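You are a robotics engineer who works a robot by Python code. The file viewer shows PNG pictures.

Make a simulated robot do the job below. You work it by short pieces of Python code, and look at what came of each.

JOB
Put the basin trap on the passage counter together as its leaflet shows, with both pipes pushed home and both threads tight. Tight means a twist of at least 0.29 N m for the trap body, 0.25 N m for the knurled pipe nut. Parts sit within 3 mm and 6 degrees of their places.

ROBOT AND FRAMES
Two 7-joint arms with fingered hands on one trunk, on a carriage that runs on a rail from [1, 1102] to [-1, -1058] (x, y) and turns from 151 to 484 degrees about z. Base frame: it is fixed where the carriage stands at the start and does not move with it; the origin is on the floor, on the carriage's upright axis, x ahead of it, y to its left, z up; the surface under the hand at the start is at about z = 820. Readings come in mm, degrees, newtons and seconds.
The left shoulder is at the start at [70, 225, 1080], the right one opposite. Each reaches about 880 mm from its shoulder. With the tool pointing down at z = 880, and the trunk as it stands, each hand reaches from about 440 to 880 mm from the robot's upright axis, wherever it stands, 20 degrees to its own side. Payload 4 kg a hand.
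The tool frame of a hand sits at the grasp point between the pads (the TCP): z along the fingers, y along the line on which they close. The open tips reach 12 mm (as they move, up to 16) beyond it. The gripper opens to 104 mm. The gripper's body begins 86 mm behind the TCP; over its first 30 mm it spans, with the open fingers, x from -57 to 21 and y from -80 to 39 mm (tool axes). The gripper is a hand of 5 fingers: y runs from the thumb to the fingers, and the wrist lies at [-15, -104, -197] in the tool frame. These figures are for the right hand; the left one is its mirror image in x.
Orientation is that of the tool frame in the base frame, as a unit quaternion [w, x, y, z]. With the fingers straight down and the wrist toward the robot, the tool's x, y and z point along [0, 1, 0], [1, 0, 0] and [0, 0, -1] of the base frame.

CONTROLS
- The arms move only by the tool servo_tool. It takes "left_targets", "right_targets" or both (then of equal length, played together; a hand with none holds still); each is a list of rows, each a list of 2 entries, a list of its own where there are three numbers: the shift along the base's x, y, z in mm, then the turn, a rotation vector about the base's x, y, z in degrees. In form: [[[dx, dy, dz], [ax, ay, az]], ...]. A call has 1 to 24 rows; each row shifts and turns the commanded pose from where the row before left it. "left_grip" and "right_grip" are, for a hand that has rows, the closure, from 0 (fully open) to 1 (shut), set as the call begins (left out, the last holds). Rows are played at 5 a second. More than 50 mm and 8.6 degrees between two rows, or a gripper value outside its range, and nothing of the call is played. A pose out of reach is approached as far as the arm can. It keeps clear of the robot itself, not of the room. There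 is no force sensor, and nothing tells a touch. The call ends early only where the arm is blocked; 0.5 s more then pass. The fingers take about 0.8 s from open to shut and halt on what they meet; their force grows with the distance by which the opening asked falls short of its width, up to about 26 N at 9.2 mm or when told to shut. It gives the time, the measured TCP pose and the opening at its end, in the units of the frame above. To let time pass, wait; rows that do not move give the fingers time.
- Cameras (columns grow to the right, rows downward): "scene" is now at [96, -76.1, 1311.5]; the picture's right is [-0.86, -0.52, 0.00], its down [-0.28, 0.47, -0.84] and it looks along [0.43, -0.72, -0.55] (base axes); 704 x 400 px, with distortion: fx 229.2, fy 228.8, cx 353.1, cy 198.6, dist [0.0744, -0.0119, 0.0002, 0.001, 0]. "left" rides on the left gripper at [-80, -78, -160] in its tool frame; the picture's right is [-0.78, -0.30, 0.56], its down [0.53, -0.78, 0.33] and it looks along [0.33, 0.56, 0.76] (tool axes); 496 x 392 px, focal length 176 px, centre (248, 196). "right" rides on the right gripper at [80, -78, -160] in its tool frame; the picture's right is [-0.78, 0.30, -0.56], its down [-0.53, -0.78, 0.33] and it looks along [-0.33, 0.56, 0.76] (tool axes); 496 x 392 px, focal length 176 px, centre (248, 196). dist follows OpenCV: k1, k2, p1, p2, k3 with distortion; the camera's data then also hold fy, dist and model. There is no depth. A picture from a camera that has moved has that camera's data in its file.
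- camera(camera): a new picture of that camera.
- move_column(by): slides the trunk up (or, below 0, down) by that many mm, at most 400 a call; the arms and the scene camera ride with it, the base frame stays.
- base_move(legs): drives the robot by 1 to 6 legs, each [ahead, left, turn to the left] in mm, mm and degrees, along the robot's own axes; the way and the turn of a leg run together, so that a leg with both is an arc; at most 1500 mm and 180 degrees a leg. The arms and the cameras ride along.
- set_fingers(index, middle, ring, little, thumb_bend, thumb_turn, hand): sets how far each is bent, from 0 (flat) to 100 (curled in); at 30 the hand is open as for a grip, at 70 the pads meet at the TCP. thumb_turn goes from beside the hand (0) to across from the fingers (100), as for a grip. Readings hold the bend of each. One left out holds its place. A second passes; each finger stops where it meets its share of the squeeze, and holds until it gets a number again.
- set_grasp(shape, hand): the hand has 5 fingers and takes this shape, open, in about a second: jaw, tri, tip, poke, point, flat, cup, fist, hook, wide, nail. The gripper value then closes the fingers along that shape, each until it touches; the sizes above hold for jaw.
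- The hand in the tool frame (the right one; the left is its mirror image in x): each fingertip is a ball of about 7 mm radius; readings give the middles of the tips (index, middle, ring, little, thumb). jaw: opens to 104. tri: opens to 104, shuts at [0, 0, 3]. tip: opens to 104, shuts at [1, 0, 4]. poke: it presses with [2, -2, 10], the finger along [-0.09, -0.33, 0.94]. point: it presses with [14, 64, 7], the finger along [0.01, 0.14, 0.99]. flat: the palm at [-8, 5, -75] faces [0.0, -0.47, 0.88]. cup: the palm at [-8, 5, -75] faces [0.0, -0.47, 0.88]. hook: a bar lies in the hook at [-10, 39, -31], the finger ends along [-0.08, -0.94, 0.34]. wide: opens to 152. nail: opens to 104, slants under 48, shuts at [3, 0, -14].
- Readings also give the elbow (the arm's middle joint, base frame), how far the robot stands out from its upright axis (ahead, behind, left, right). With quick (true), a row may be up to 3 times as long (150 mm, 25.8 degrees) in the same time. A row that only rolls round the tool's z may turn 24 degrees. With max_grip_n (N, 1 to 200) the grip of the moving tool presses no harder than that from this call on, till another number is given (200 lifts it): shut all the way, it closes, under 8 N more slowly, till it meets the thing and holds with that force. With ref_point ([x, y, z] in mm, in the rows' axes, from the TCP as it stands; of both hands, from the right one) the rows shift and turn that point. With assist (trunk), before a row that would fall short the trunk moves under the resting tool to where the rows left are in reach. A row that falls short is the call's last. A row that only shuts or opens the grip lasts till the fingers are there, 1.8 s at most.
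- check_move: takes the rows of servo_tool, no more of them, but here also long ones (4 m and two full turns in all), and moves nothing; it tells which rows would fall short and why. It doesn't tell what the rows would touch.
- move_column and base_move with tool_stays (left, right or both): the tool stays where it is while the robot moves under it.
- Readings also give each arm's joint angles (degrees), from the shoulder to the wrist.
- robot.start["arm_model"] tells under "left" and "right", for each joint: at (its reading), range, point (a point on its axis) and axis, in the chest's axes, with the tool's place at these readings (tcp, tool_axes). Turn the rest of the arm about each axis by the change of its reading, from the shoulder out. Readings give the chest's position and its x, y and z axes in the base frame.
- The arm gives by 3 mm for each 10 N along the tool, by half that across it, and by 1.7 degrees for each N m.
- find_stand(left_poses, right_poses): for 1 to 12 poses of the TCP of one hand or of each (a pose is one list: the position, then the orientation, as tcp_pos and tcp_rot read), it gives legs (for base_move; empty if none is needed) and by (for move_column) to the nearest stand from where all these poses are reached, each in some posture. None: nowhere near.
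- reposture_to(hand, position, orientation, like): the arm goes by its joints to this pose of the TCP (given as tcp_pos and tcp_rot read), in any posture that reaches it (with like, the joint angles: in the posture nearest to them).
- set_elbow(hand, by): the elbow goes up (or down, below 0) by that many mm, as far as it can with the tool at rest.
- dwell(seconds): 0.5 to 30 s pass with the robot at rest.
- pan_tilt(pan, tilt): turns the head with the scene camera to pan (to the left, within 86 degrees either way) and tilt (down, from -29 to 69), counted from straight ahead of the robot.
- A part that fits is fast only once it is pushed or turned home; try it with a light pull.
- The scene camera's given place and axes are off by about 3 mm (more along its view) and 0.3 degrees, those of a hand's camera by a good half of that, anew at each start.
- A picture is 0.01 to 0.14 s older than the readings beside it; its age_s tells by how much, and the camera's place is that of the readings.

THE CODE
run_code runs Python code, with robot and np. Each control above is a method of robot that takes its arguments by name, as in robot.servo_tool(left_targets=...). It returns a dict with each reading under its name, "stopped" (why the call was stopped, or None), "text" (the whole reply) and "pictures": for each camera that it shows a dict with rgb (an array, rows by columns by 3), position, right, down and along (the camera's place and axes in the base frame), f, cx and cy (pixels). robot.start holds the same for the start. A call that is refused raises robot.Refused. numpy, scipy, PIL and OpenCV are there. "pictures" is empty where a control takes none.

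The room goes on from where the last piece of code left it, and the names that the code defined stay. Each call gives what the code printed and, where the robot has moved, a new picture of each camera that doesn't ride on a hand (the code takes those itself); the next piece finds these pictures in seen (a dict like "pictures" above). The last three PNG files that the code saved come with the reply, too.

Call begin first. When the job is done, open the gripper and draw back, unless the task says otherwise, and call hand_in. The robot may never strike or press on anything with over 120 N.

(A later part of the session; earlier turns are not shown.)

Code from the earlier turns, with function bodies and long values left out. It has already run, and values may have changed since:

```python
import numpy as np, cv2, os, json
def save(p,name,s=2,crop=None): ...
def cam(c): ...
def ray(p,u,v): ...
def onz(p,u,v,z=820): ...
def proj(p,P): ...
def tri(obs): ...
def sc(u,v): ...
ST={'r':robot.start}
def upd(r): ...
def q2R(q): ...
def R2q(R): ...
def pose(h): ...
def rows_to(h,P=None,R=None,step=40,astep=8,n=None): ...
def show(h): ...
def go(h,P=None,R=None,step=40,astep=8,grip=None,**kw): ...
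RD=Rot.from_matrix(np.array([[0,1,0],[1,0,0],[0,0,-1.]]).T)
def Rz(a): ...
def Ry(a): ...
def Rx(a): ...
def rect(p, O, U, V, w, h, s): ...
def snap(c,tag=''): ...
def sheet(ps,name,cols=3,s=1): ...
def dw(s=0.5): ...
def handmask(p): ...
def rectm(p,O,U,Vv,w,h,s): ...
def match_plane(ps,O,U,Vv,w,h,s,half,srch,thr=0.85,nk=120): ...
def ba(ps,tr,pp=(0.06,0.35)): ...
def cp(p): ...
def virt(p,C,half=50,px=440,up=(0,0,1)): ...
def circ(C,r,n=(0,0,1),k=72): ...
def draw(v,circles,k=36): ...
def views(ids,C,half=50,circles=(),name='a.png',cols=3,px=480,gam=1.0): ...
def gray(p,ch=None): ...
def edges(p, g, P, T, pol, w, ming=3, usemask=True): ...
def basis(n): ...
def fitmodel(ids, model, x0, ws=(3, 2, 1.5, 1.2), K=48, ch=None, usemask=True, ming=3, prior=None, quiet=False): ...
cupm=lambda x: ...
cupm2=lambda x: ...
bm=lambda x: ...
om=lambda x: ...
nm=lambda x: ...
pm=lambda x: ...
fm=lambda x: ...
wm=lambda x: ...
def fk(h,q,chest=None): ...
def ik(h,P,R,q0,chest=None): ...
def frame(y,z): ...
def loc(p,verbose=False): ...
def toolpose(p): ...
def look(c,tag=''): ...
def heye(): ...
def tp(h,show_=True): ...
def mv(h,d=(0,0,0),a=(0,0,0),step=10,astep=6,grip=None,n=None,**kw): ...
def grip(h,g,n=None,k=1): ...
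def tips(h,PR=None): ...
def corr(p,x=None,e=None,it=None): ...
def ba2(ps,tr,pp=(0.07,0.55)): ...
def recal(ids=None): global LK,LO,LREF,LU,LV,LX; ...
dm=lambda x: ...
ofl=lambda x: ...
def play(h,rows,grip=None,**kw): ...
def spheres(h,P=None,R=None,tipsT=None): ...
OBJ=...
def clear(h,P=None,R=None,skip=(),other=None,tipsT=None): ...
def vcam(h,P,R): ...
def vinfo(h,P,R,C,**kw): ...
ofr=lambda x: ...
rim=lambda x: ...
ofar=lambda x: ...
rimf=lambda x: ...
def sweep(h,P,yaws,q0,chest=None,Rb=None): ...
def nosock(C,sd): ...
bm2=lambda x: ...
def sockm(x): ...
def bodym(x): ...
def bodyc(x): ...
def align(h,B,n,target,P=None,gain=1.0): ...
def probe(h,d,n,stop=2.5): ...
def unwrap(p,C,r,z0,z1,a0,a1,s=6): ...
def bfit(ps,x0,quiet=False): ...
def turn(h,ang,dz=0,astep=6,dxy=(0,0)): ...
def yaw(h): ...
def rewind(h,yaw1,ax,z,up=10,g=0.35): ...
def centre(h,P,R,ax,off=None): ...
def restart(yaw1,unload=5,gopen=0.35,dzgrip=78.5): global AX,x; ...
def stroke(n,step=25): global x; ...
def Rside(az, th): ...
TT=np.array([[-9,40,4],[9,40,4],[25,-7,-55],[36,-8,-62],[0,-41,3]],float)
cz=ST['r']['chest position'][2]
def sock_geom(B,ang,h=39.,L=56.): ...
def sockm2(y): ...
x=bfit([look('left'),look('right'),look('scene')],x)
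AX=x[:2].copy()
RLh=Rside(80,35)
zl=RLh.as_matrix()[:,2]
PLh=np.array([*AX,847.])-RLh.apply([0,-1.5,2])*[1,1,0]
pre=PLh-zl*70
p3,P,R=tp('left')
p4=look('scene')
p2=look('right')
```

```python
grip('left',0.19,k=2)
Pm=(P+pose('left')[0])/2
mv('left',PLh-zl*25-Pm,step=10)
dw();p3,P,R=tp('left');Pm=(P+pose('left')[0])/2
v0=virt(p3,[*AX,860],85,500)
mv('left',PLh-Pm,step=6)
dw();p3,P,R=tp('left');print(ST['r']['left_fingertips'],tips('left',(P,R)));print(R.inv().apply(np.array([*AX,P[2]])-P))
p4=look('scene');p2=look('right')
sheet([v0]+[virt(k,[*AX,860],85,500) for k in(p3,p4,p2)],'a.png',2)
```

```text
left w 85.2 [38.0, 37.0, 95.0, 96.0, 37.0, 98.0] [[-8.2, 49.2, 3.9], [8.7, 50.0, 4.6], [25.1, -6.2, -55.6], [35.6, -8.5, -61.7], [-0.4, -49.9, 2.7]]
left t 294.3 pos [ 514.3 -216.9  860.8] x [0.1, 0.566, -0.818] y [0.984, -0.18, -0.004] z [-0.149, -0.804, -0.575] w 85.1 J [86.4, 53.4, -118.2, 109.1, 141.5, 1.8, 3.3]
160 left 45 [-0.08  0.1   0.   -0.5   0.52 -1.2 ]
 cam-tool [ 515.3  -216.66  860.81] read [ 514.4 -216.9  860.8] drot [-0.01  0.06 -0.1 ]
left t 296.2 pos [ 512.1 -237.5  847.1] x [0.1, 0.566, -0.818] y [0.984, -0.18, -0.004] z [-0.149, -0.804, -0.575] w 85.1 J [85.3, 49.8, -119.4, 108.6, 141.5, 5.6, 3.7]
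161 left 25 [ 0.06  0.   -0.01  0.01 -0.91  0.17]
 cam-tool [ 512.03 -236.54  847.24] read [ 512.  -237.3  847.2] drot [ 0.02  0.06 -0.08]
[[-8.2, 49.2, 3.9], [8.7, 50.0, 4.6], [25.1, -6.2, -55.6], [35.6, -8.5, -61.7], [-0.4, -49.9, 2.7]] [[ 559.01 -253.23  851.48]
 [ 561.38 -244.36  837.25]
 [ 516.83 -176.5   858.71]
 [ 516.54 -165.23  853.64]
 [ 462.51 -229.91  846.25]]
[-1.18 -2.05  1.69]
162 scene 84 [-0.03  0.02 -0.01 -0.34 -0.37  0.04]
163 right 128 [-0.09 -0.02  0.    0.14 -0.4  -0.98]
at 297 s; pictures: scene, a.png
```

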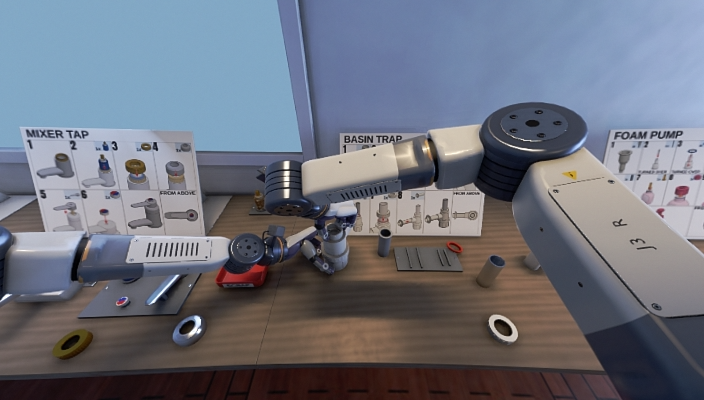

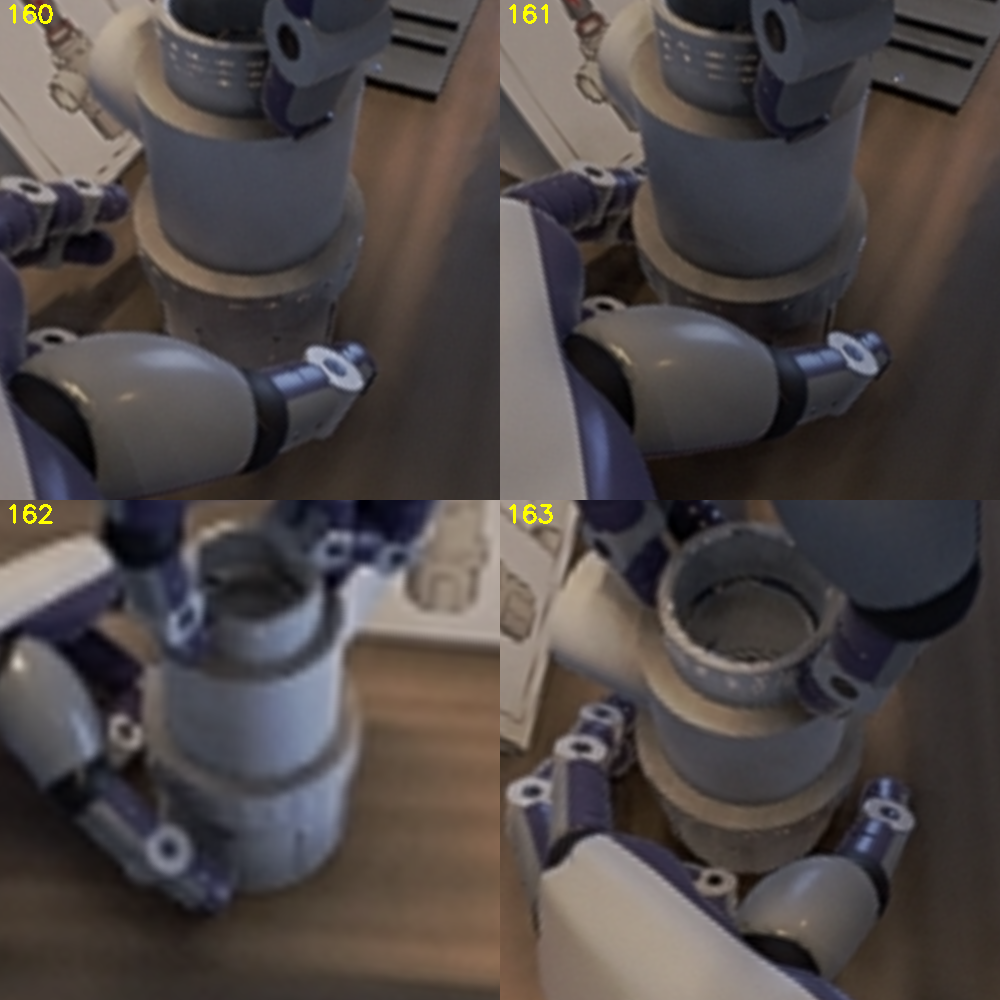

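```python
mv('left',[-0.5,0,-2])
grip('left',0.28,k=2)
grip('left',1.0,20);dw(1.0);print(ST['r']['left_fingertips'],ST['r']['left_grip_width']);show('left')
mv('right',[0,0,4.5],step=2.5)
grip('right',0.35,k=4)
p3=look('left');p4=look('scene');p2=look('right')
xq=fitmodel([p2['id'],p3['id'],p4['id']],bodym,[*x,0.,0.],usemask=False,ws=(3,2,1.5,1.2));x=xq[:3];AX=x[:2].copy()
sheet([draw(virt(k,[*AX,880],85,500),bodyc(xq)) for k in(p3,p4,p2)],'a.png',3)
for a in range(-40,151,30): print(a,clear('right',[*AX,945],Rz(a)*RD))
```

```text
left t 297.3 pos [ 512.  -236.5  843.9] x [0.1, 0.566, -0.818] y [0.984, -0.18, -0.004] z [-0.149, -0.804, -0.575] w 85.1 J [84.8, 49.8, -119.1, 108.4, 141.3, 5.5, 3.7]
left w 76.8 [41.0, 41.0, 95.0, 96.0, 40.0, 99.0] [[-8.9, 44.4, 3.9], [8.6, 45.2, 4.5], [25.1, -6.2, -55.6], [35.6, -8.5, -61.7], [-0.6, -45.1, 3.3]]
left w 59.8 [49.0, 48.0, 96.0, 97.0, 46.0, 100.0] [[-8.3, 34.2, 4.1], [9.3, 36.4, 2.8], [25.4, -6.9, -56.8], [36.5, -8.3, -63.0], [0.6, -38.2, 3.7]]
[[-8.8, 33.0, 4.5], [9.2, 35.0, 2.2], [25.3, -6.3, -64.5], [35.8, -7.7, -69.9], [0.0, -39.1, 2.9]] 54.5
left t 301.0 pos [ 511.9 -237.   843.7] x [0.099, 0.568, -0.817] y [0.983, -0.181, -0.006] z [-0.151, -0.803, -0.577] w 54.5 J [84.8, 49.8, -119.1, 108.3, 141.2, 5.4, 3.7]
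right t 301.8 pos [ 510.4 -239.8  943.5] x [0.641, 0.768, 0.0] y [0.768, -0.641, 0.0] z [0.0, 0.0, -1.0] w 34.8 J [102.5, 0.8, -102.8, 94.0, 74.0, -101.3, 130.7]
right w 68.5 [44.0, 44.0, 95.0, 96.0, 44.0, 99.0] [[9.4, 41.1, 4.3], [-8.6, 41.4, 4.2], [-24.7, -7.4, -55.7], [-35.8, -8.2, -61.6], [-0.6, -41.6, 2.7]]
164 left 28 [-0.03 -0.03 -0.02 -0.48  0.47  0.37]
165 scene 83 [-0.02  0.05 -0.   -0.69 -0.24  0.02]
166 right 129 [-0.11 -0.07  0.   -0.69  0.94 -0.63]
fit [ 508.43 -239.49  865.98    0.01    0.01] n 222 med 0.207 inl 0.73
-40 {'hand': 32, 'cup': 59, 'dip': 70, 'leaflet': 94}
-10 {'hand': 41, 'cup': 58, 'leaflet': 85, 'dip': 89}
20 {'hand': 35, 'cup': 58, 'leaflet': 80, 'dip': 112}
50 {'hand': 33, 'cup': 58, 'leaflet': 91, 'dip': 94}
80 {'hand': 34, 'cup': 58, 'dip': 79, 'table': 113}
110 {'hand': 25, 'cup': 58, 'dip': 76, 'table': 113}
140 {'hand': 19, 'cup': 58, 'dip': 87, 'leaflet': 100}
at 304 s; pictures: scene, a.png
```

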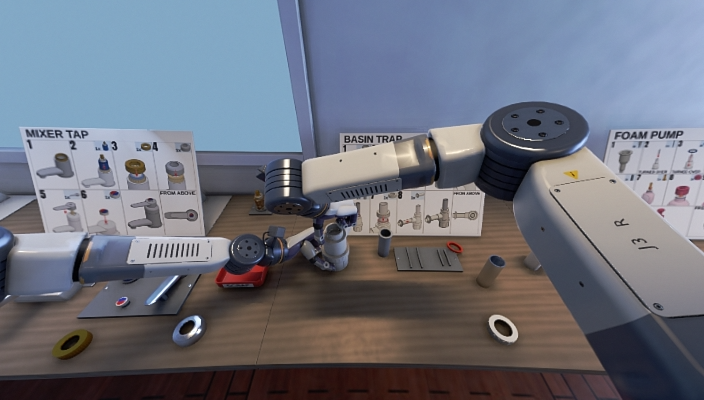

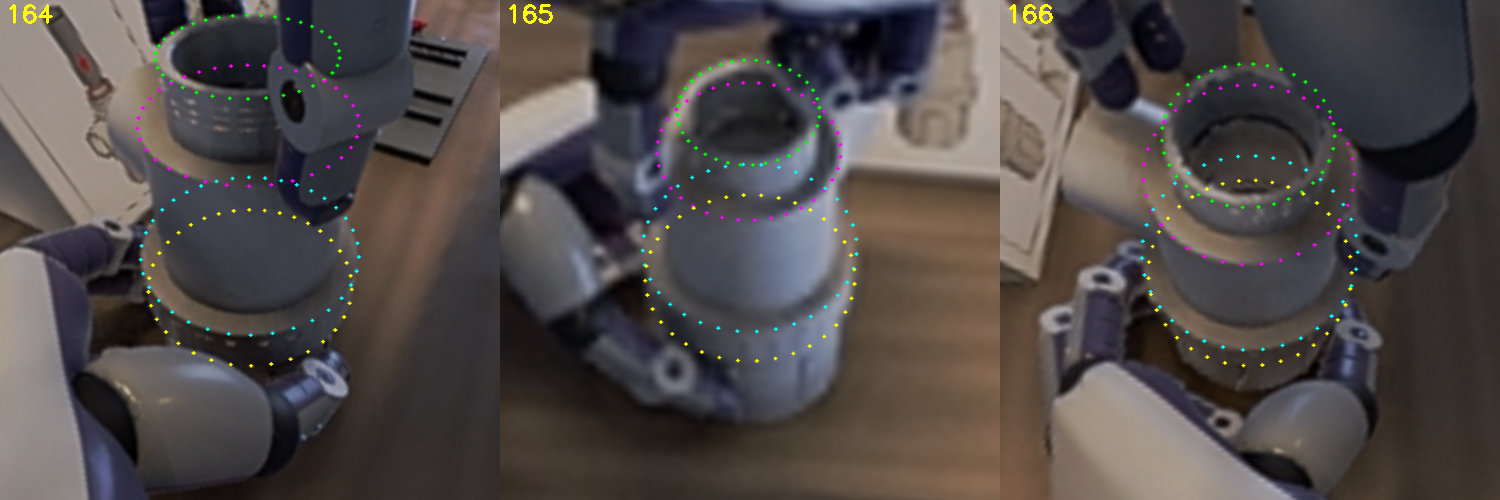

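```python
rewind('right',125,AX,x[2]+78.5)
p2,P,R=tp('right');x=bfit([look('left'),p2,look('scene')],x)
d=centre('right',(P+pose('right')[0])/2,R,x[:2]);d[2]=x[2]+78.5-(P[2]+pose('right')[0][2])/2;print('centre',d)
mv('right',d)
grip('right',0.48);grip('right',1.0,12);dw(1.0)
mv('right',[0,0,-1.5])
def lyaw():
    R=pose('left')[1];return round(np.degrees(np.arctan2(*R.as_matrix()[[1,0],1])),2)
VS=[];y0=yaw('right')
def rec(tag):
    pr=look('right');ps_=look('scene');pl=look('left')
    a=pr['rgb'][150:330,130:330].copy();cv2.putText(a,tag,(3,14),0,.5,(255,255,0),1)
    VS.append(np.hstack([cv2.resize(a,(278,250),interpolation=cv2.INTER_CUBIC),virt(ps_,[*x[:2],880],75,250)['rgb']]));return pl,pr,ps_
rec('0')
for k in range(1,5):
    turn('right',-20,-0.17);pl,pr,ps_=rec(str(20*k));x=bfit([pl,pr],x)
    print('   lag',round(yaw('right')-(y0-20*k),2),'left yaw',lyaw(),ST['r']['right_fingertips'],ST['r']['left_fingertips'])
sheet(VS,'a.png',2)
```

```text
right t 304.4 pos [ 509.5 -239.3  955.2] x [0.644, 0.765, -0.001] y [0.765, -0.644, -0.003] z [-0.003, 0.001, -1.0] w 68.5 J [103.3, 1.0, -101.9, 93.9, 74.8, -102.1, 130.1]
right t 307.0 pos [ 509.5 -240.7  953.5] x [-0.672, 0.741, -0.001] y [0.741, 0.672, 0.003] z [0.003, 0.001, -1.0] w 68.4 J [102.8, 23.8, -102.4, 108.6, 69.8, -53.5, 52.5]
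right t 309.7 pos [ 506.5 -235.6  958.9] x [-0.816, -0.578, 0.001] y [-0.578, 0.816, 0.004] z [-0.003, 0.003, -1.0] w 68.4 J [87.6, 14.9, -85.1, 75.3, 120.8, -78.3, -67.7]
right t 310.8 pos [ 506.4 -238.3  943.2] x [-0.816, -0.577, 0.006] y [-0.578, 0.816, -0.005] z [-0.002, -0.007, -1.0] w 68.4 J [86.4, 15.0, -85.7, 75.3, 119.7, -77.8, -68.1]
167 right 8 [ 0.11 -0.    0.01 -0.11 -0.64  0.86]
 cam-tool [ 506.37 -237.36  943.16] read [ 506.4 -238.3  943.2] drot [-0.02  0.06 -0.01]
168 left 6 [-0.05 -0.05 -0.   -0.52  0.29  0.56]
169 scene 83 [ 0.01  0.04 -0.03 -0.57  0.19  0.11]
fit [ 509.17 -239.41  865.67] n 198 med 0.176 inl 0.8
centre [1.45 0.29 0.99]
right t 311.2 pos [ 509.7 -238.2  943.8] x [-0.816, -0.577, 0.006] y [-0.578, 0.816, -0.005] z [-0.002, -0.007, -1.0] w 68.4 J [86.5, 14.7, -85.5, 74.6, 119.7, -78.0, -68.3]
right w 53.7 [49.0, 49.0, 95.0, 96.0, 49.0, 100.0] [[9.0, 33.8, 4.7], [-8.9, 34.3, 4.1], [-25.1, -5.3, -54.8], [-35.8, -8.2, -61.6], [-0.3, -34.6, 3.5]]
right w 37.5 [57.0, 57.0, 96.0, 98.0, 54.0, 100.0] [[9.1, 25.0, 4.0], [-9.3, 24.2, 3.4], [-24.8, -6.9, -56.8], [-36.3, -7.6, -64.2], [0.1, -28.3, 3.0]]
right t 315.1 pos [ 509.3 -238.3  943.8] x [-0.816, -0.577, 0.006] y [-0.578, 0.816, -0.005] z [-0.002, -0.007, -1.0] w 36.2 J [86.5, 14.7, -85.5, 74.8, 119.7, -78.0, -68.3]
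170 right 8 [ 0.1   0.07 -0.04  0.71 -0.56  0.9 ]
171 scene 84 [ 0.    0.02 -0.04 -0.41  0.15 -0.07]
172 left 9 [-0.05 -0.04 -0.01 -0.56  0.27  0.62]
right t 316.3 pos [ 509.8 -238.3  943.8] x [-0.965, -0.262, 0.007] y [-0.262, 0.965, -0.005] z [-0.005, -0.007, -1.0] w 34.5 J [87.1, 20.5, -87.0, 84.8, 113.1, -65.0, -46.3]
   axis [ 510.4  -240.52] yaw 105.18
173 right 10 [ 0.1  -0.02 -0.11  0.57 -1.06  0.69]
174 scene 87 [-0.03  0.02 -0.01 -0.42 -0.29 -0.11]
175 left 17 [-0.03 -0.02 -0.06 -0.54  0.57  0.35]
fit [ 507.95 -238.95  865.3 ] n 125 med 0.19 inl 0.79
   lag -0.1 left yaw -10.56 [[9.9, 22.7, 4.4], [-8.0, 22.8, 2.7], [-25.3, -3.9, -64.2], [-36.9, -5.6, -71.2], [-0.7, -27.1, 2.9]] [[-8.0, 32.0, 4.3], [7.4, 33.9, 2.8], [24.4, -4.0, -66.7], [37.0, -6.3, -71.5], [0.2, -39.6, 3.4]]
right t 317.4 pos [ 510.6 -237.8  944.2] x [-0.996, 0.09, 0.008] y [0.09, 0.996, -0.0] z [-0.008, 0.0, -1.0] w 33.8 J [89.9, 24.7, -91.0, 94.3, 101.6, -53.7, -19.1]
   axis [ 510.39 -240.09] yaw 84.84
176 right 12 [ 0.05 -0.08 -0.05 -0.17 -0.96  0.26]
177 scene 85 [-0.04  0.04  0.01 -0.58 -0.42  0.16]
178 left 25 [-0.05 -0.05 -0.01 -0.69  0.55 -0.47]
fit [ 508.12 -238.94  865.53] n 134 med 0.254 inl 0.74
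   lag -0.43 left yaw -10.56 [[9.6, 22.1, 4.2], [-8.0, 22.8, 2.7], [-25.3, -3.9, -64.2], [-36.9, -5.6, -71.2], [-0.7, -28.0, 3.0]] [[-8.0, 32.0, 4.3], [7.4, 33.9, 2.8], [24.4, -4.0, -66.7], [37.0, -6.3, -71.5], [0.2, -39.6, 3.4]]
right t 318.6 pos [ 510.7 -238.4  943.5] x [-0.906, 0.424, 0.002] y [0.424, 0.906, -0.0] z [-0.002, 0.0, -1.0] w 33.5 J [97.0, 25.6, -100.2, 102.2, 85.9, -45.5, 14.8]
   axis [ 509.73 -240.48] yaw 64.93
179 right 12 [ 0.06 -0.03 -0.03 -0.03 -0.41  0.3 ]
180 scene 82 [-0.06  0.02 -0.   -0.23 -0.69  0.3 ]
181 left 52 [-0.08 -0.04 -0.01 -0.69  0.38 -0.33]
fit [ 508.15 -238.31  865.58] n 157 med 0.213 inl 0.78
   lag -0.35 left yaw -10.56 [[9.6, 22.1, 4.2], [-8.0, 22.8, 2.7], [-25.3, -3.9, -64.2], [-36.9, -5.6, -71.2], [-0.7, -28.0, 3.0]] [[-8.0, 32.0, 4.3], [7.4, 33.9, 2.8], [24.4, -4.0, -66.7], [37.0, -6.3, -71.5], [0.2, -39.6, 3.4]]
right t 319.8 pos [ 511.4 -238.9  943.3] x [-0.704, 0.711, 0.009] y [0.711, 0.704, -0.004] z [-0.009, 0.004, -1.0] w 33.5 J [99.7, 23.9, -102.7, 107.2, 68.9, -51.4, 48.9]
   axis [ 509.77 -240.52] yaw 44.72
182 right 24 [-0.04  0.04 -0.03 -0.05 -0.71 -0.48]
183 scene 91 [-0.04  0.01 -0.01 -0.07 -0.4   0.04]
184 left 60 [ 0.   -0.04 -0.01 -0.49  0.67  0.21]
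fit [ 508.66 -238.28  864.98] n 152 med 0.226 inl 0.75
   lag -0.56 left yaw -10.56 [[9.6, 22.1, 4.2], [-8.0, 22.8, 2.7], [-25.3, -3.9, -64.2], [-36.9, -5.6, -71.2], [1.2, -27.5, 2.8]] [[-8.0, 32.0, 4.3], [7.4, 33.9, 2.8], [24.4, -4.0, -66.7], [37.0, -6.3, -71.5], [0.2, -39.6, 3.4]]
at 320 s; pictures: scene, a.png
```

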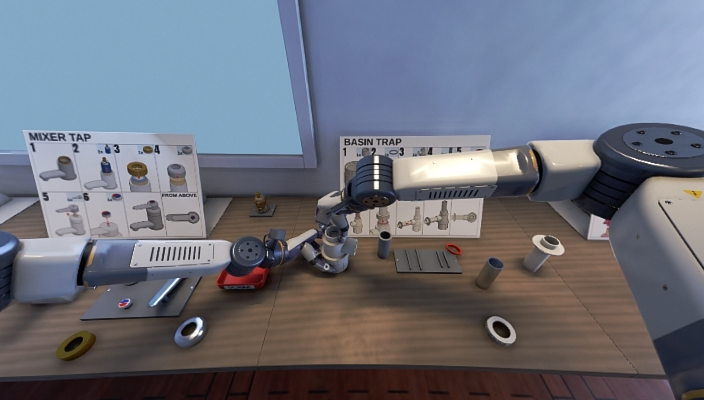

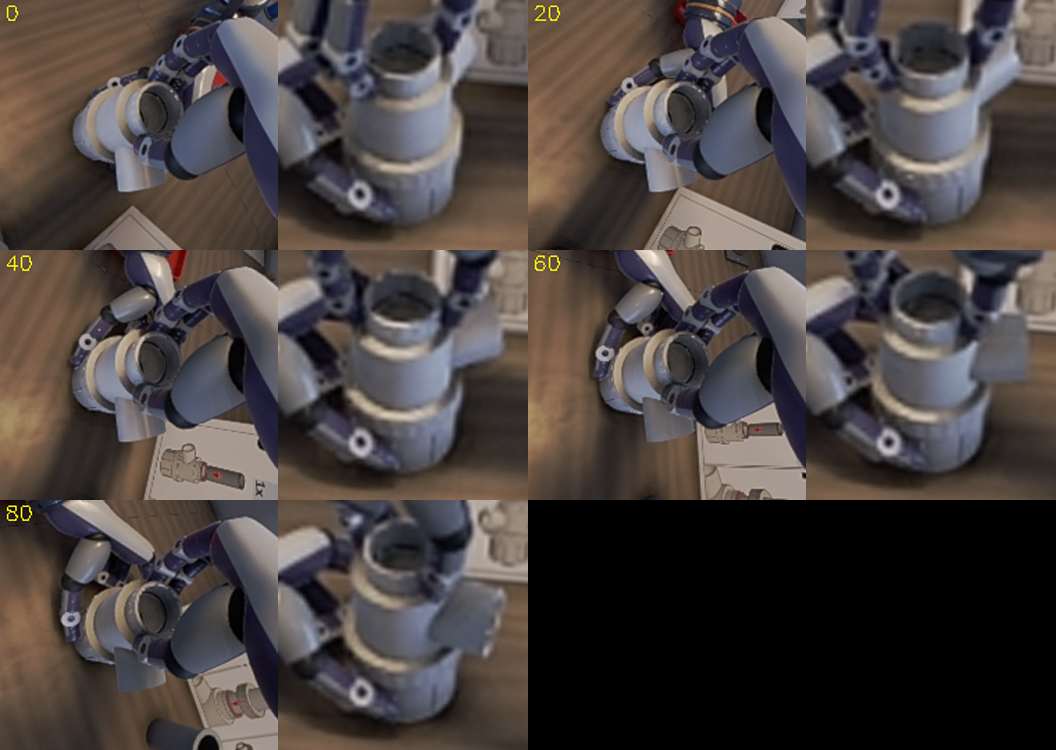

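```python
VS=[];y0=yaw('right');rec('0')
for k in range(1,6):
    turn('right',-15,-0.12);pl,pr,ps_=rec(str(15*k));x=bfit([pl,pr],x)
    print('   lag',round(yaw('right')-(y0-15*k),2),'left yaw',lyaw(),ST['r']['right_fingertips'][:2],ST['r']['left_fingertips'][:2])
sheet(VS,'a.png',2)
```

```text
185 right 24 [-0.04  0.04 -0.03 -0.04 -0.71 -0.47]
186 scene 91 [-0.05  0.01 -0.01 -0.09 -0.5   0.04]
187 left 60 [ 0.   -0.05 -0.01 -0.46  0.66  0.19]
right t 320.9 pos [ 511.3 -239.   943.3] x [-0.496, 0.868, 0.008] y [0.868, 0.496, -0.007] z [-0.01, 0.003, -1.0] w 33.5 J [100.7, 21.2, -102.9, 109.0, 62.3, -60.5, 68.9]
   axis [ 509.3  -240.14] yaw 29.74
188 right 27 [ 0.01 -0.02 -0.06  0.39 -0.54  0.28]
189 scene 92 [-0.08 -0.02 -0.01 -0.05 -0.92 -0.25]
190 left 52 [-0.02 -0.   -0.02 -0.58  0.6   0.34]
fit [ 508.79 -237.6   864.93] n 147 med 0.202 inl 0.73
   lag 0.03 left yaw -10.56 [[9.6, 22.1, 4.2], [-8.1, 23.3, 3.1]] [[-8.0, 32.0, 4.3], [7.4, 33.9, 2.8]]
right t 321.9 pos [ 511.6 -239.3  943.2] x [-0.259, 0.966, 0.008] y [0.966, 0.259, -0.006] z [-0.008, 0.006, -1.0] w 33.5 J [100.5, 17.5, -102.3, 109.0, 59.4, -71.2, 85.0]
   axis [ 509.38 -239.9 ] yaw 15.02
191 right 36 [-0.02  0.03 -0.09 -0.11 -0.09 -0.05]
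192 scene 90 [-0.09  0.01 -0.   -0.2  -1.13 -0.04]
193 left 42 [-0.02 -0.02 -0.04 -0.59  0.49  0.4 ]
fit [ 509.89 -237.78  865.26] n 142 med 0.205 inl 0.71
   lag 0.31 left yaw -10.49 [[9.6, 22.1, 4.2], [-8.1, 23.3, 3.1]] [[-8.0, 32.0, 4.3], [7.4, 33.9, 2.8]]
right t 322.8 pos [ 511.1 -239.5  943.1] x [-0.003, 1.0, 0.006] y [1.0, 0.003, -0.008] z [-0.008, 0.006, -1.0] w 33.5 J [101.4, 13.1, -102.4, 107.0, 61.0, -80.8, 99.1]
   axis [ 508.8  -239.51] yaw 0.16
194 right 77 [ 0.01  0.01 -0.08  0.09  0.24 -0.37]
195 scene 87 [-0.06  0.01 -0.   -0.26 -0.67 -0.15]
196 left 33 [ 0.07 -0.03 -0.   -1.19 -0.25 -0.26]
fit [ 509.78 -238.15  865.35] n 146 med 0.197 inl 0.73
   lag 0.45 left yaw -10.49 [[9.6, 22.1, 4.2], [-8.1, 23.3, 3.1]] [[-8.0, 32.0, 4.3], [7.4, 33.9, 2.8]]
right t 323.8 pos [ 510.9 -240.   942.9] x [0.261, 0.965, -0.001] y [0.965, -0.261, -0.006] z [-0.006, 0.001, -1.0] w 33.5 J [100.6, 8.5, -101.5, 103.2, 63.6, -90.7, 111.3]
   axis [ 508.68 -239.4 ] yaw -15.11
197 right 95 [-0.04  0.01 -0.11 -0.46  0.13  0.02]
198 scene 82 [-0.04  0.02  0.   -0.38 -0.45 -0.03]
199 left 32 [ 0.07 -0.02 -0.02 -1.17 -0.24 -0.15]
fit [ 509.83 -238.31  865.24] n 152 med 0.207 inl 0.66
   lag 0.17 left yaw -10.49 [[9.6, 22.1, 4.2], [-8.1, 23.3, 3.1]] [[-8.0, 32.0, 4.3], [7.4, 33.9, 2.8]]
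right t 324.8 pos [ 509.6 -241.   942.8] x [0.501, 0.865, 0.004] y [0.865, -0.501, -0.007] z [-0.004, 0.007, -1.0] w 33.5 J [100.1, 4.3, -101.1, 98.2, 67.9, -98.4, 123.0]
   axis [ 507.61 -239.85] yaw -30.1
200 right 125 [ 0.   -0.01 -0.   -0.02  0.19  0.05]
201 scene 77 [-0.02  0.02  0.01 -0.34 -0.25  0.09]
202 left 29 [ 0.09 -0.02  0.08 -0.17 -1.22 -0.43]
fit [ 510.16 -238.84  864.62] n 147 med 0.276 inl 0.59
   lag 0.19 left yaw -10.46 [[9.6, 22.1, 4.2], [-8.1, 23.3, 3.1]] [[-9.8, 32.2, 5.0], [9.7, 32.4, 2.0]]
at 325 s; pictures: scene, a.png
```

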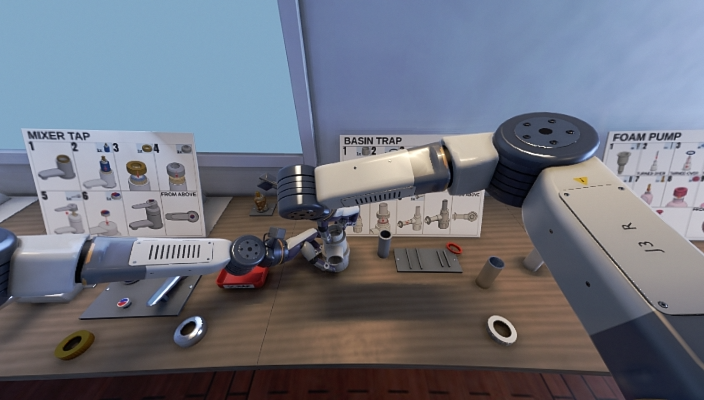

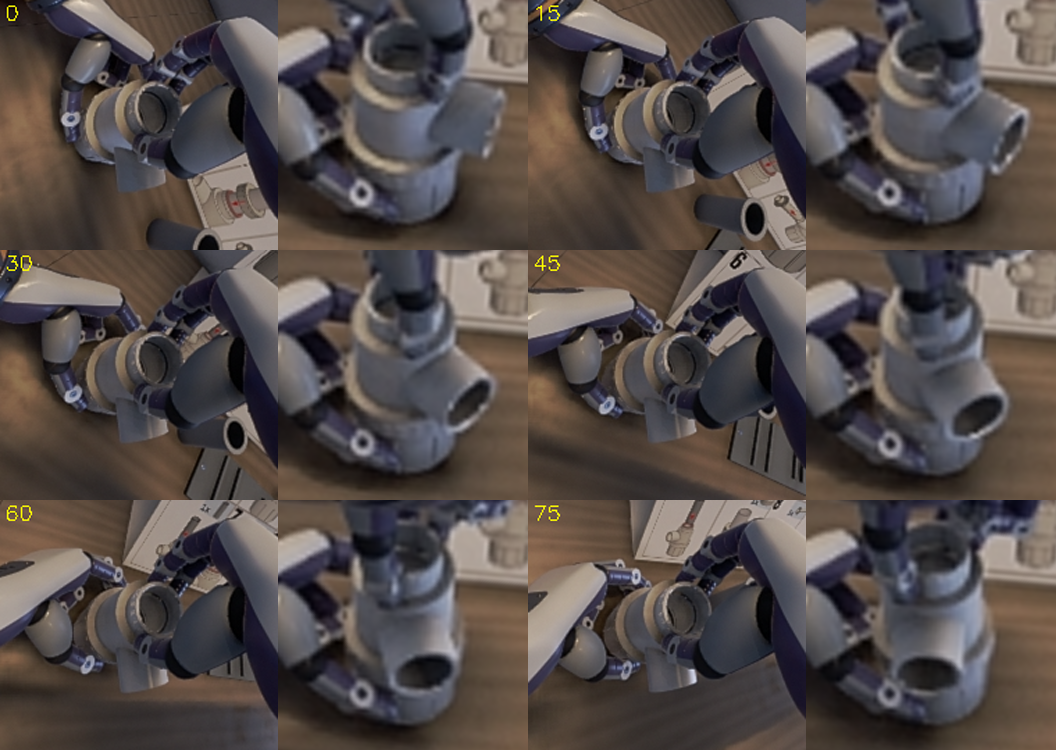

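```python
grip('left',0.19,k=4)
mv('right',[0,0,2.5])
VS=[];rec('0');U=[unwrap(look('scene'),x[:2],32.3,820,890,130,250,4)]
for k in range(1,3):
    turn('right',15,0);pl,pr,ps_=rec(str(15*k));x=bfit([pl,pr],x);U.append(unwrap(ps_,x[:2],32.3,820,890,130,250,4))
sheet(VS,'a.png',2);sheet(U,'b.png',3)
```

```text
left w 84.5 [38.0, 38.0, 95.0, 96.0, 37.0, 98.0] [[-8.7, 50.0, 4.7], [9.6, 48.7, 3.9], [24.6, -6.6, -56.5], [35.8, -8.6, -62.4], [0.5, -50.8, 3.0]]
right t 327.3 pos [ 511.5 -241.9  945.2] x [0.501, 0.865, 0.003] y [0.865, -0.501, -0.01] z [-0.007, 0.008, -1.0] w 33.5 J [100.2, 4.3, -101.0, 98.1, 68.0, -98.4, 122.7]
203 right 122 [-0.03  0.03  0.01 -0.15 -0.71  0.27]
204 scene 81 [-0.01  0.04  0.01 -0.59 -0.12  0.13]
205 left 30 [ 0.04 -0.05 -0.03 -0.49  0.65 -0.32]
206 scene 81 [-0.01  0.05  0.01 -0.64 -0.12  0.13]
right t 328.3 pos [ 513.  -242.2  944.4] x [0.258, 0.966, -0.002] y [0.966, -0.258, -0.007] z [-0.007, -0.0, -1.0] w 33.7 J [100.7, 8.6, -101.2, 103.2, 63.7, -90.9, 110.9]
   axis [ 510.78 -241.61] yaw -14.95
207 right 93 [-0.08  0.03 -0.09 -0.11  0.43  0.32]
208 scene 81 [-0.05  0.02  0.   -0.35 -0.63  0.04]
209 left 40 [ 0.07 -0.06 -0.02 -0.43  0.68 -0.23]
fit [ 511.58 -238.69  866.31] n 139 med 0.256 inl 0.63
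right t 329.8 pos [ 512.5 -240.2  944.8] x [-0.004, 1.0, 0.001] y [1.0, 0.004, -0.007] z [-0.007, 0.001, -1.0] w 33.7 J [101.1, 13.0, -102.0, 106.9, 60.7, -81.4, 98.6]
   axis [ 510.2  -240.21] yaw 0.24
210 right 75 [ 0.02  0.03 -0.03 -1.09 -0.71 -1.45]
211 scene 88 [-0.03  0.01  0.01 -0.14 -0.4  -0.01]
212 left 45 [ 0.03 -0.08 -0.03 -0.29  0.64 -0.58]
fit [ 511.43 -238.69  865.59] n 147 med 0.23 inl 0.66
at 330 s; pictures: scene, a.png, b.png
```

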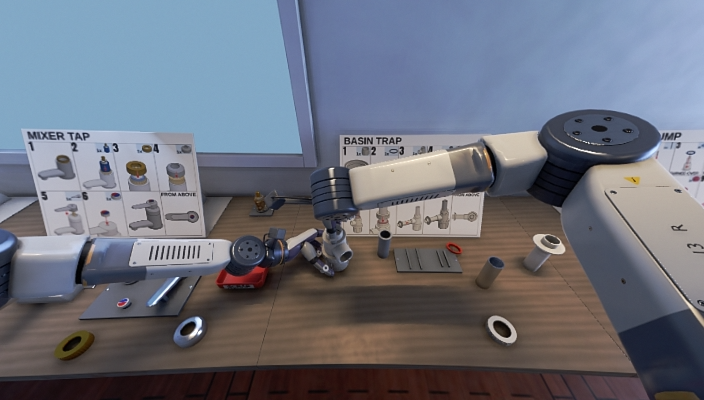

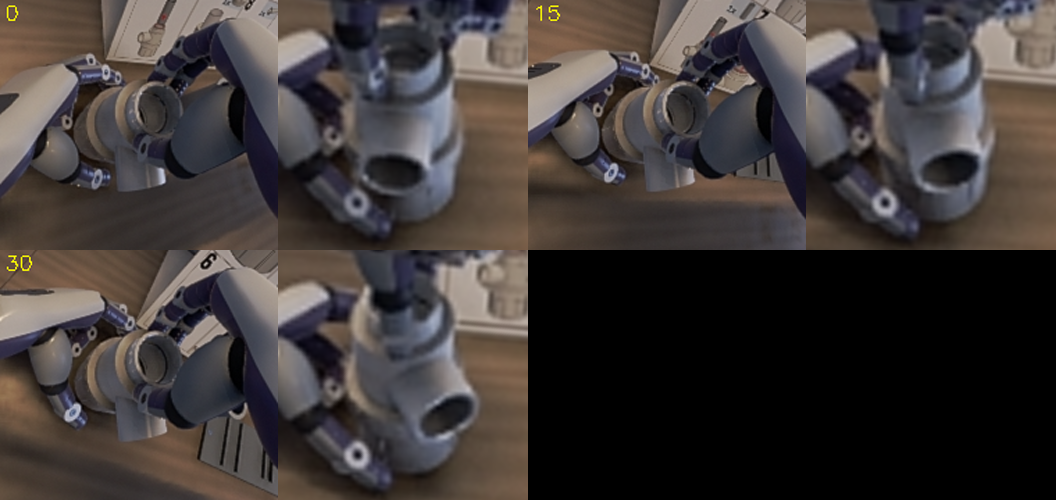

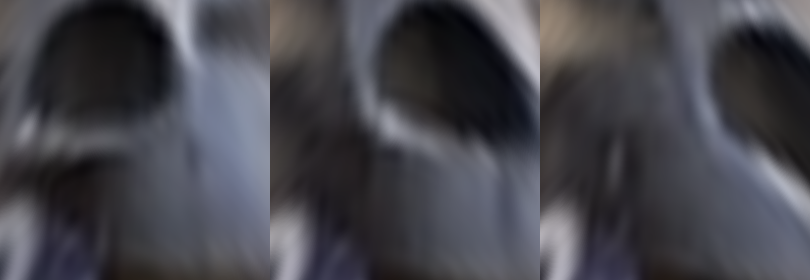

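```python
turn('right',125,0,dxy=(-1,0))
mv('right',[0,0,-2.5])
pl,pr,ps_=look('left'),look('right'),look('scene');x=bfit([pl,pr,ps_],x);print('axis vs left tool',pose('left')[1].inv().apply(np.array([*x[:2],pose('left')[0][2]])-pose('left')[0]))
sheet([draw(virt(k,[*AX,880],85,500),bodyc([*x,0.,0.])) for k in(pl,ps_,pr)],'a.png',3)
```

```text
right t 334.5 pos [ 508.6 -237.4  945.2] x [-0.817, -0.576, 0.001] y [-0.576, 0.817, -0.01] z [0.005, -0.009, -1.0] w 34.2 J [87.4, 14.9, -86.7, 75.0, 120.7, -77.1, -68.5]
   axis [ 509.92 -239.28] yaw 125.17
right t 335.3 pos [ 507.8 -237.2  943.9] x [-0.82, -0.572, 0.001] y [-0.572, 0.82, -0.004] z [0.001, -0.004, -1.0] w 34.0 J [87.3, 15.0, -86.8, 75.0, 120.6, -76.9, -68.4]
213 left 7 [-0.02 -0.04 -0.   -0.5   0.06  0.15]
214 right 8 [ 0.1   0.04 -0.02  0.41 -0.55  0.76]
215 scene 86 [-0.01  0.04 -0.03 -0.58 -0.06  0.1 ]
fit [ 510.41 -239.03  864.45] n 187 med 0.351 inl 0.51
axis vs left tool [-1.19 -1.13  1.7 ]
at 335 s; pictures: scene, a.png
```

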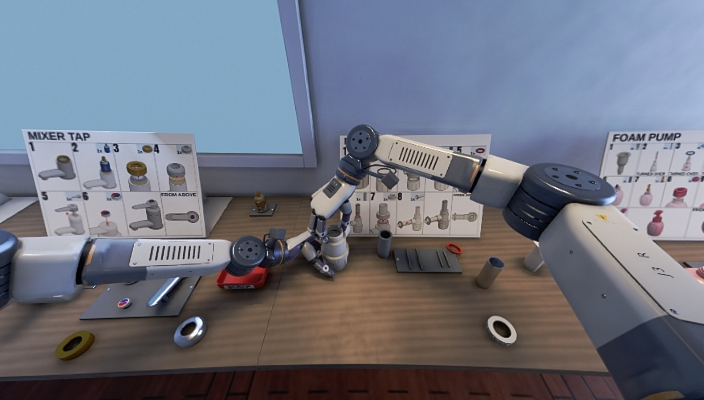

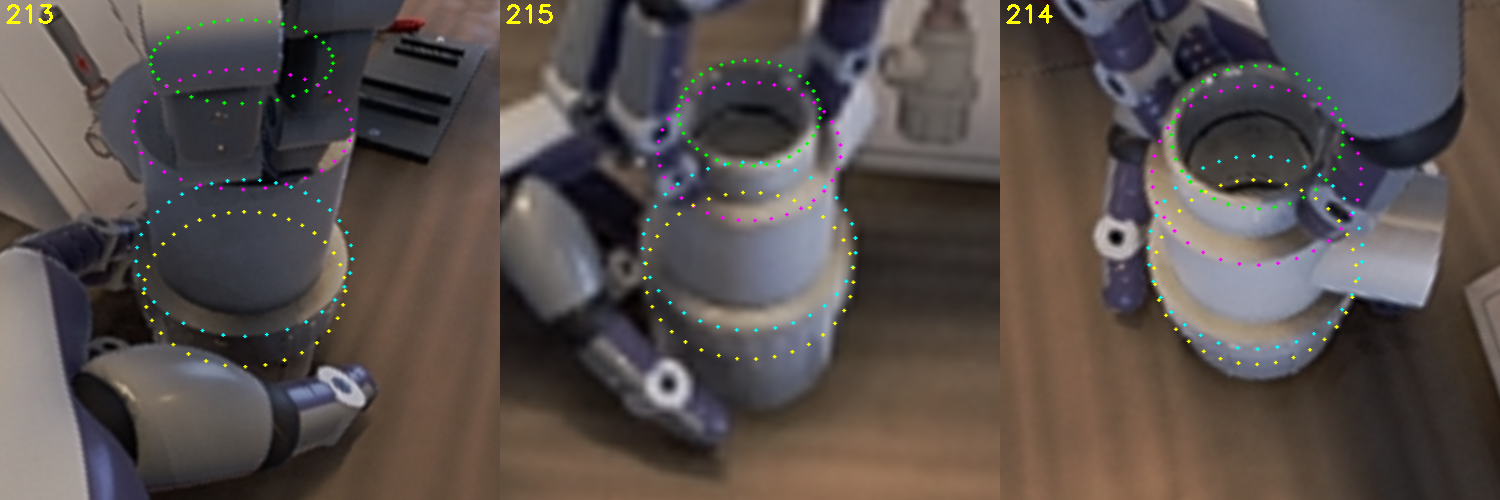

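```python
grip('right',0.40,k=4)
xq=fitmodel([look(c)['id'] for c in('left','right','scene')],bodym,[*x,0.,0.],usemask=False,ws=(3,2,1.5,1.2));x=xq[:3]
P,R=pose('left');a=R.inv().apply(np.array([*x[:2],P[2]])-P);print('axis in left',a)
dl=np.array([*x[:2],0])-(P+R.apply([-1.2,-2.3,1.7]));dl[2]=0;mv('left',dl)
grip('left',0.28,k=2);grip('left',1.0,20);dw(1.0)
p2,P,R=tp('right');xq=fitmodel([look('left')['id'],p2['id'],look('scene')['id']],bodym,xq,usemask=False,ws=(3,2,1.5,1.2));x=xq[:3]
d=centre('right',(P+pose('right')[0])/2,R,x[:2]+75*xq[3:5]);d[2]=x[2]+78.5-(P[2]+pose('right')[0][2])/2;print('centre',d)
mv('right',d)
grip('right',0.48);grip('right',1.0,12);dw(1.0)
mv('right',[0,0,-1])
VS=[];y0=yaw('right');rec('0')
for k in range(1,6):
    turn('right',-15,-0.12);pl,pr,ps_=rec(str(15*k));x=bfit([pl,pr],x)
    print('   lag',round(yaw('right')-(y0-15*k),2),'left yaw',lyaw(),ST['r']['right_fingertips'][:2],ST['r']['left_fingertips'][:2])
sheet(VS,'a.png',2)
```

```text
right w 63.1 [46.0, 46.0, 95.0, 96.0, 46.0, 100.0] [[7.6, 39.6, 4.0], [-7.3, 37.9, 3.8], [-24.4, -7.1, -53.9], [-36.6, -7.8, -61.6], [-0.2, -40.1, 3.3]]
217 right 8 [ 0.11  0.06 -0.02  0.5  -0.59  1.02]
218 scene 84 [-0.01  0.04 -0.04 -0.58  0.09  0.19]
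fit [ 513.64 -236.84  864.97   -0.01   -0.01] n 184 med 0.177 inl 0.82
axis in left [ 0.38  1.65 -0.56]
left t 338.4 pos [ 514.6 -234.8  844.7] x [0.099, 0.566, -0.818] y [0.983, -0.181, -0.006] z [-0.151, -0.804, -0.575] w 84.5 J [82.6, 49.9, -117.1, 107.0, 140.1, 4.5, 3.6]
left w 73.2 [42.0, 41.0, 95.0, 96.0, 42.0, 99.0] [[-9.1, 44.1, 3.4], [8.8, 43.8, 4.7], [25.0, -7.0, -54.7], [37.4, -7.4, -61.6], [0.5, -45.0, 2.9]]
left w 54.7 [49.0, 49.0, 99.0, 100.0, 49.0, 100.0] [[-8.9, 35.1, 3.6], [8.9, 35.0, 3.6], [25.3, -7.6, -61.3], [36.3, -8.0, -67.1], [0.2, -36.8, 2.9]]
219 right 8 [ 0.11  0.06 -0.02  0.5  -0.55  1.01]
 cam-tool [ 508.54 -236.98  943.4 ] read [ 509.4 -238.3  943.2] drot [0.06 0.15 0.22]
221 scene 84 [-0.01  0.04 -0.03 -0.57  0.05  0.11]
fit [ 512.87 -235.98  864.35    0.02   -0.02] n 184 med 0.201 inl 0.77
centre [ 3.83  2.21 -0.45]
right t 342.7 pos [ 511.9 -236.9  940.3] x [-0.821, -0.571, 0.004] y [-0.571, 0.821, -0.007] z [0.0, -0.008, -1.0] w 63.1 J [87.1, 14.4, -86.8, 73.9, 120.5, -77.2, -68.9]
right w 54.3 [49.0, 49.0, 95.0, 96.0, 49.0, 100.0] [[8.0, 33.9, 3.7], [-8.8, 34.0, 4.5], [-24.4, -7.1, -53.9], [-36.4, -8.3, -61.5], [-0.2, -35.3, 3.1]]
right w 39.2 [57.0, 55.0, 96.0, 98.0, 54.0, 100.0] [[9.1, 23.8, 4.1], [-9.2, 26.3, 3.7], [-25.4, -7.2, -56.2], [-35.5, -7.9, -63.9], [-0.4, -29.3, 2.7]]
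right t 346.4 pos [ 512.5 -236.3  941.6] x [-0.82, -0.572, 0.001] y [-0.572, 0.82, -0.002] z [0.001, -0.002, -1.0] w 37.1 J [87.0, 14.4, -86.6, 73.7, 120.7, -77.3, -69.1]
222 right 8 [ 0.12  0.06 -0.02  0.56 -0.72  1.2 ]
223 scene 87 [-0.01  0.04 -0.03 -0.67  0.02  0.08]
right t 347.3 pos [ 512.4 -236.5  941.4] x [-0.941, -0.339, 0.006] y [-0.339, 0.941, -0.001] z [-0.006, -0.003, -1.0] w 37.2 J [87.4, 18.8, -87.6, 81.3, 116.4, -67.3, -53.1]
   axis [ 513.18 -238.66] yaw 109.81
225 right 11 [ 0.1  -0.04 -0.08  0.21 -0.68  1.23]
226 scene 87 [-0.01  0.02 -0.02 -0.32  0.05 -0.15]
227 left 16 [ 0.09 -0.03 -0.02 -0.62 -1.04 -0.34]
fit [ 514.54 -236.72  864.53] n 120 med 0.174 inl 0.78
   lag -0.1 left yaw -10.5 [[8.9, 22.2, 3.9], [-8.7, 27.8, 4.0]] [[-8.9, 35.1, 3.6], [8.9, 35.0, 3.6]]
right t 348.3 pos [ 513.  -234.3  942. ] x [-0.997, -0.082, 0.002] y [-0.082, 0.997, -0.004] z [-0.002, -0.004, -1.0] w 37.1 J [89.2, 22.3, -90.9, 88.8, 109.3, -57.1, -34.5]
   axis [ 513.19 -236.59] yaw 94.7
228 right 10 [ 0.04  0.   -0.03  0.31 -0.48  0.13]
229 scene 84 [-0.13  0.03  0.03 -0.41 -1.62  0.02]
fit [ 513.76 -236.79  863.97] n 133 med 0.336 inl 0.55
   lag -0.21 left yaw -10.5 [[8.9, 22.2, 3.9], [-8.7, 27.8, 4.0]] [[-8.9, 35.1, 3.6], [8.9, 35.0, 3.6]]
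right t 349.4 pos [ 514.2 -236.4  941.1] x [-0.985, 0.173, 0.006] y [0.173, 0.985, 0.001] z [-0.006, 0.003, -1.0] w 37.1 J [92.0, 24.6, -94.8, 95.3, 99.5, -49.5, -12.7]
   axis [ 513.8  -238.67] yaw 80.02
231 right 11 [ 0.1  -0.03 -0.06  0.18 -1.13  0.52]
232 scene 87 [-0.09  0.02  0.02 -0.24 -1.13 -0.02]
233 left 34 [ 0.1  -0.03 -0.03 -0.54 -0.97 -0.17]
fit [ 514.69 -237.49  864.06] n 135 med 0.181 inl 0.79
   lag 0.1 left yaw -10.42 [[8.9, 22.2, 3.9], [-9.5, 27.0, 4.2]] [[-8.9, 35.1, 3.6], [8.9, 35.0, 3.6]]
right t 350.3 pos [ 515.6 -235.2  941.3] x [-0.904, 0.427, 0.004] y [0.427, 0.904, 0.001] z [-0.003, 0.003, -1.0] w 37.6 J [96.1, 25.0, -100.0, 101.0, 85.7, -45.4, 14.4]
   axis [ 514.62 -237.28] yaw 64.71
234 right 12 [ 0.01 -0.05  0.   -0.42 -0.16  0.05]
235 scene 84 [-0.13  0.05  0.03 -0.61 -1.68  0.51]
236 left 54 [ 0.1  -0.04 -0.01 -0.71 -0.97 -0.29]
fit [ 514.69 -237.43  863.71] n 153 med 0.187 inl 0.83
   lag -0.21 left yaw -10.42 [[8.9, 22.2, 3.9], [-9.5, 27.0, 4.2]] [[-8.9, 35.1, 3.6], [8.9, 35.0, 3.6]]
right t 351.4 pos [ 516.4 -235.7  942.3] x [-0.763, 0.646, 0.005] y [0.646, 0.763, -0.004] z [-0.006, 0.0, -1.0] w 37.6 J [98.9, 23.9, -102.6, 105.1, 72.3, -48.6, 40.9]
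   axis [ 514.91 -237.46] yaw 49.76
237 right 25 [ 0.02  0.06 -0.11  0.63 -0.95  0.08]
238 scene 87 [-0.08  0.02  0.   -0.44 -0.98 -0.14]
239 left 57 [ 0.12 -0.   -0.01 -0.79 -1.01  0.13]
fit [ 514.73 -237.48  863.56] n 152 med 0.194 inl 0.78
   lag -0.15 left yaw -10.42 [[8.9, 22.2, 3.9], [-9.5, 27.0, 4.2]] [[-8.9, 35.1, 3.6], [8.9, 35.0, 3.6]]
at 351 s; pictures: scene, a.png
```

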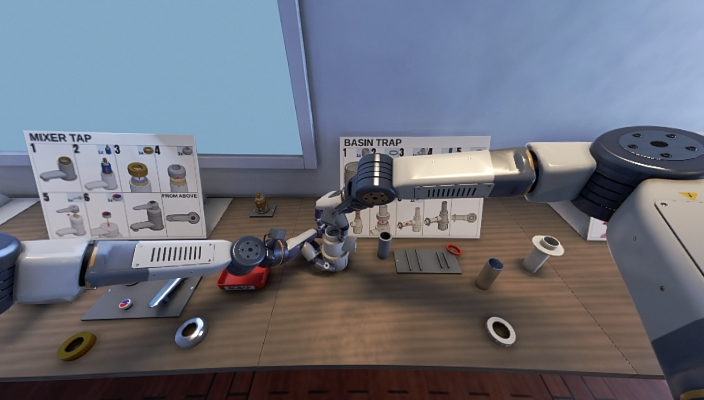

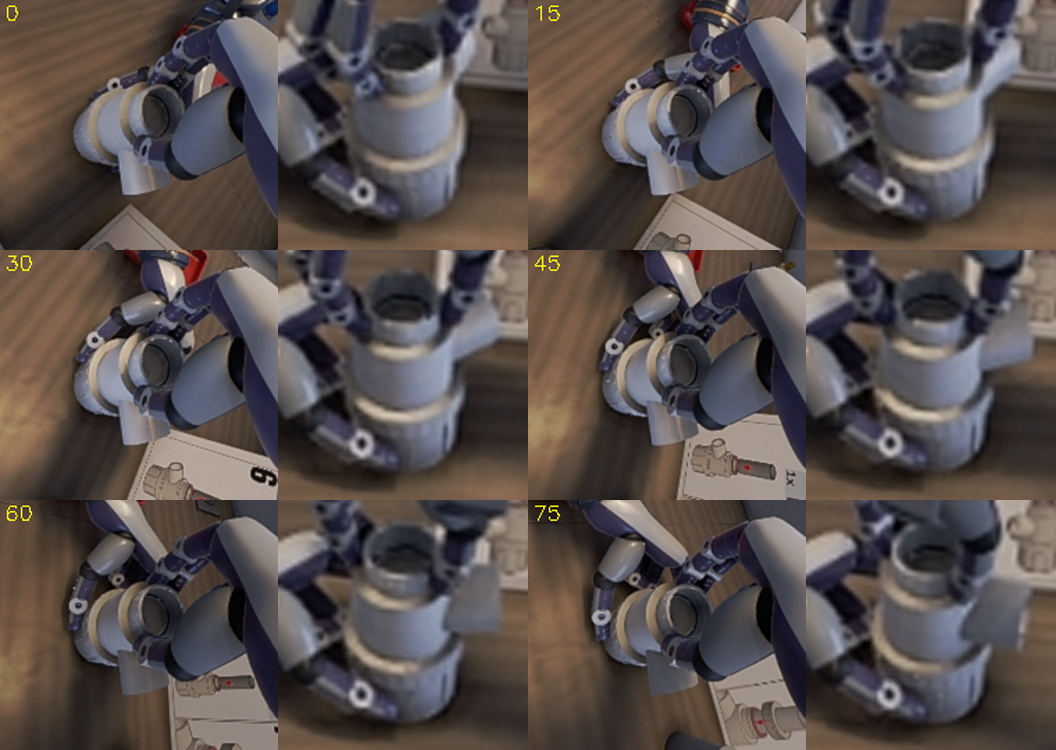

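```python
VS=[];y0=yaw('right');rec('0')
for k in range(1,6):
    turn('right',-15,-0.12);pl,pr,ps_=rec(str(15*k));x=bfit([pl,pr],x)
    print('   lag',round(yaw('right')-(y0-15*k),2),'left yaw',lyaw(),ST['r']['right_fingertips'][:2],ST['r']['left_fingertips'][:2])
sheet(VS,'a.png',2)
```

```text
240 right 25 [ 0.02  0.06 -0.11  0.63 -0.94  0.09]
241 scene 87 [-0.09  0.02  0.   -0.41 -1.   -0.16]
242 left 56 [ 0.11 -0.   -0.01 -0.8  -1.01  0.1 ]
right t 352.5 pos [ 516.  -236.1  941.9] x [-0.573, 0.819, 0.008] y [0.819, 0.573, -0.002] z [-0.006, 0.005, -1.0] w 34.8 J [99.0, 21.9, -102.3, 107.7, 63.0, -57.3, 62.1]
   axis [ 514.12 -237.42] yaw 34.97
243 right 26 [ 0.   -0.02 -0.01 -0.75 -0.91 -0.97]
244 scene 95 [-0.07  0.    0.   -0.15 -0.89 -0.29]
245 left 49 [ 0.1  -0.06  0.02 -0.88 -1.17 -0.84]
fit [ 515.19 -238.02  863.75] n 143 med 0.254 inl 0.8
   lag 0.21 left yaw -10.42 [[8.9, 22.2, 3.9], [-9.4, 23.7, 3.4]] [[-8.9, 35.1, 3.6], [8.9, 35.0, 3.6]]
right t 353.5 pos [ 516.4 -236.7  941.9] x [-0.343, 0.939, 0.0] y [0.939, 0.343, -0.003] z [-0.003, -0.0, -1.0] w 34.6 J [99.3, 18.3, -102.5, 108.3, 58.3, -67.6, 79.8]
   axis [ 514.24 -237.49] yaw 20.04
246 right 34 [ 0.03  0.03 -0.06 -0.02 -0.73 -0.38]
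247 scene 93 [-0.06  0.05  0.02 -0.55 -0.74  0.17]
248 left 39 [ 0.1  -0.06 -0.   -0.84 -1.07 -0.8 ]
fit [ 514.77 -237.92  863.79] n 154 med 0.191 inl 0.79
   lag 0.28 left yaw -10.42 [[8.9, 22.2, 3.9], [-8.6, 23.3, 4.1]] [[-8.9, 35.1, 3.6], [8.9, 35.0, 3.6]]
right t 354.6 pos [ 515.8 -238.1  941.8] x [-0.083, 0.997, 0.006] y [0.997, 0.083, 0.0] z [-0.0, 0.006, -1.0] w 34.7 J [99.7, 14.1, -102.7, 107.1, 58.2, -77.6, 95.0]
   axis [ 513.51 -238.29] yaw 4.78
249 right 57 [-0.06  0.01 -0.09 -0.6  -0.01  0.  ]
250 scene 90 [-0.07  0.01 -0.   -0.29 -0.76  0.08]
251 left 37 [ 0.12 -0.04 -0.02 -0.99 -1.01 -0.83]
fit [ 514.45 -238.13  863.62] n 149 med 0.164 inl 0.83
   lag 0.02 left yaw -10.42 [[9.4, 22.7, 4.3], [-9.2, 23.2, 4.0]] [[-8.9, 35.1, 3.6], [8.9, 35.0, 3.6]]
right t 355.8 pos [ 516.  -238.5  941.9] x [0.17, 0.985, 0.003] y [0.985, -0.17, -0.0] z [0.0, 0.003, -1.0] w 34.8 J [99.0, 9.7, -101.8, 103.8, 60.3, -87.6, 107.2]
   axis [ 513.73 -238.11] yaw -9.82
252 right 89 [-0.01 -0.03 -0.11 -0.17  0.66  0.87]
253 scene 87 [-0.07  0.01  0.   -0.23 -0.91  0.17]
254 left 38 [ 0.1  -0.03  0.   -1.13 -1.18 -0.67]
fit [ 514.44 -238.14  863.51] n 153 med 0.174 inl 0.78
   lag 0.42 left yaw -10.45 [[9.4, 22.7, 4.3], [-9.2, 23.2, 4.0]] [[-8.9, 35.1, 3.6], [8.9, 35.0, 3.6]]
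right t 356.9 pos [ 516.9 -238.8  941.6] x [0.428, 0.904, 0.008] y [0.904, -0.428, -0.002] z [0.002, 0.008, -1.0] w 32.9 J [99.3, 5.3, -101.2, 99.0, 65.0, -95.9, 119.0]
   axis [ 514.82 -237.82] yaw -25.32
255 right 96 [-0.02 -0.08  0.02 -1.43  0.08  0.17]
256 scene 78 [-0.05  0.04 -0.01 -0.67 -0.53  0.07]
257 left 30 [ 0.08 -0.05 -0.01 -0.95 -1.23 -1.13]
fit [ 514.35 -238.07  863.89] n 151 med 0.19 inl 0.75
   lag -0.08 left yaw -10.46 [[7.5, 22.8, 4.3], [-9.2, 23.2, 4.0]] [[-8.9, 35.1, 3.6], [8.9, 35.0, 3.6]]
at 357 s; pictures: scene, a.png
```

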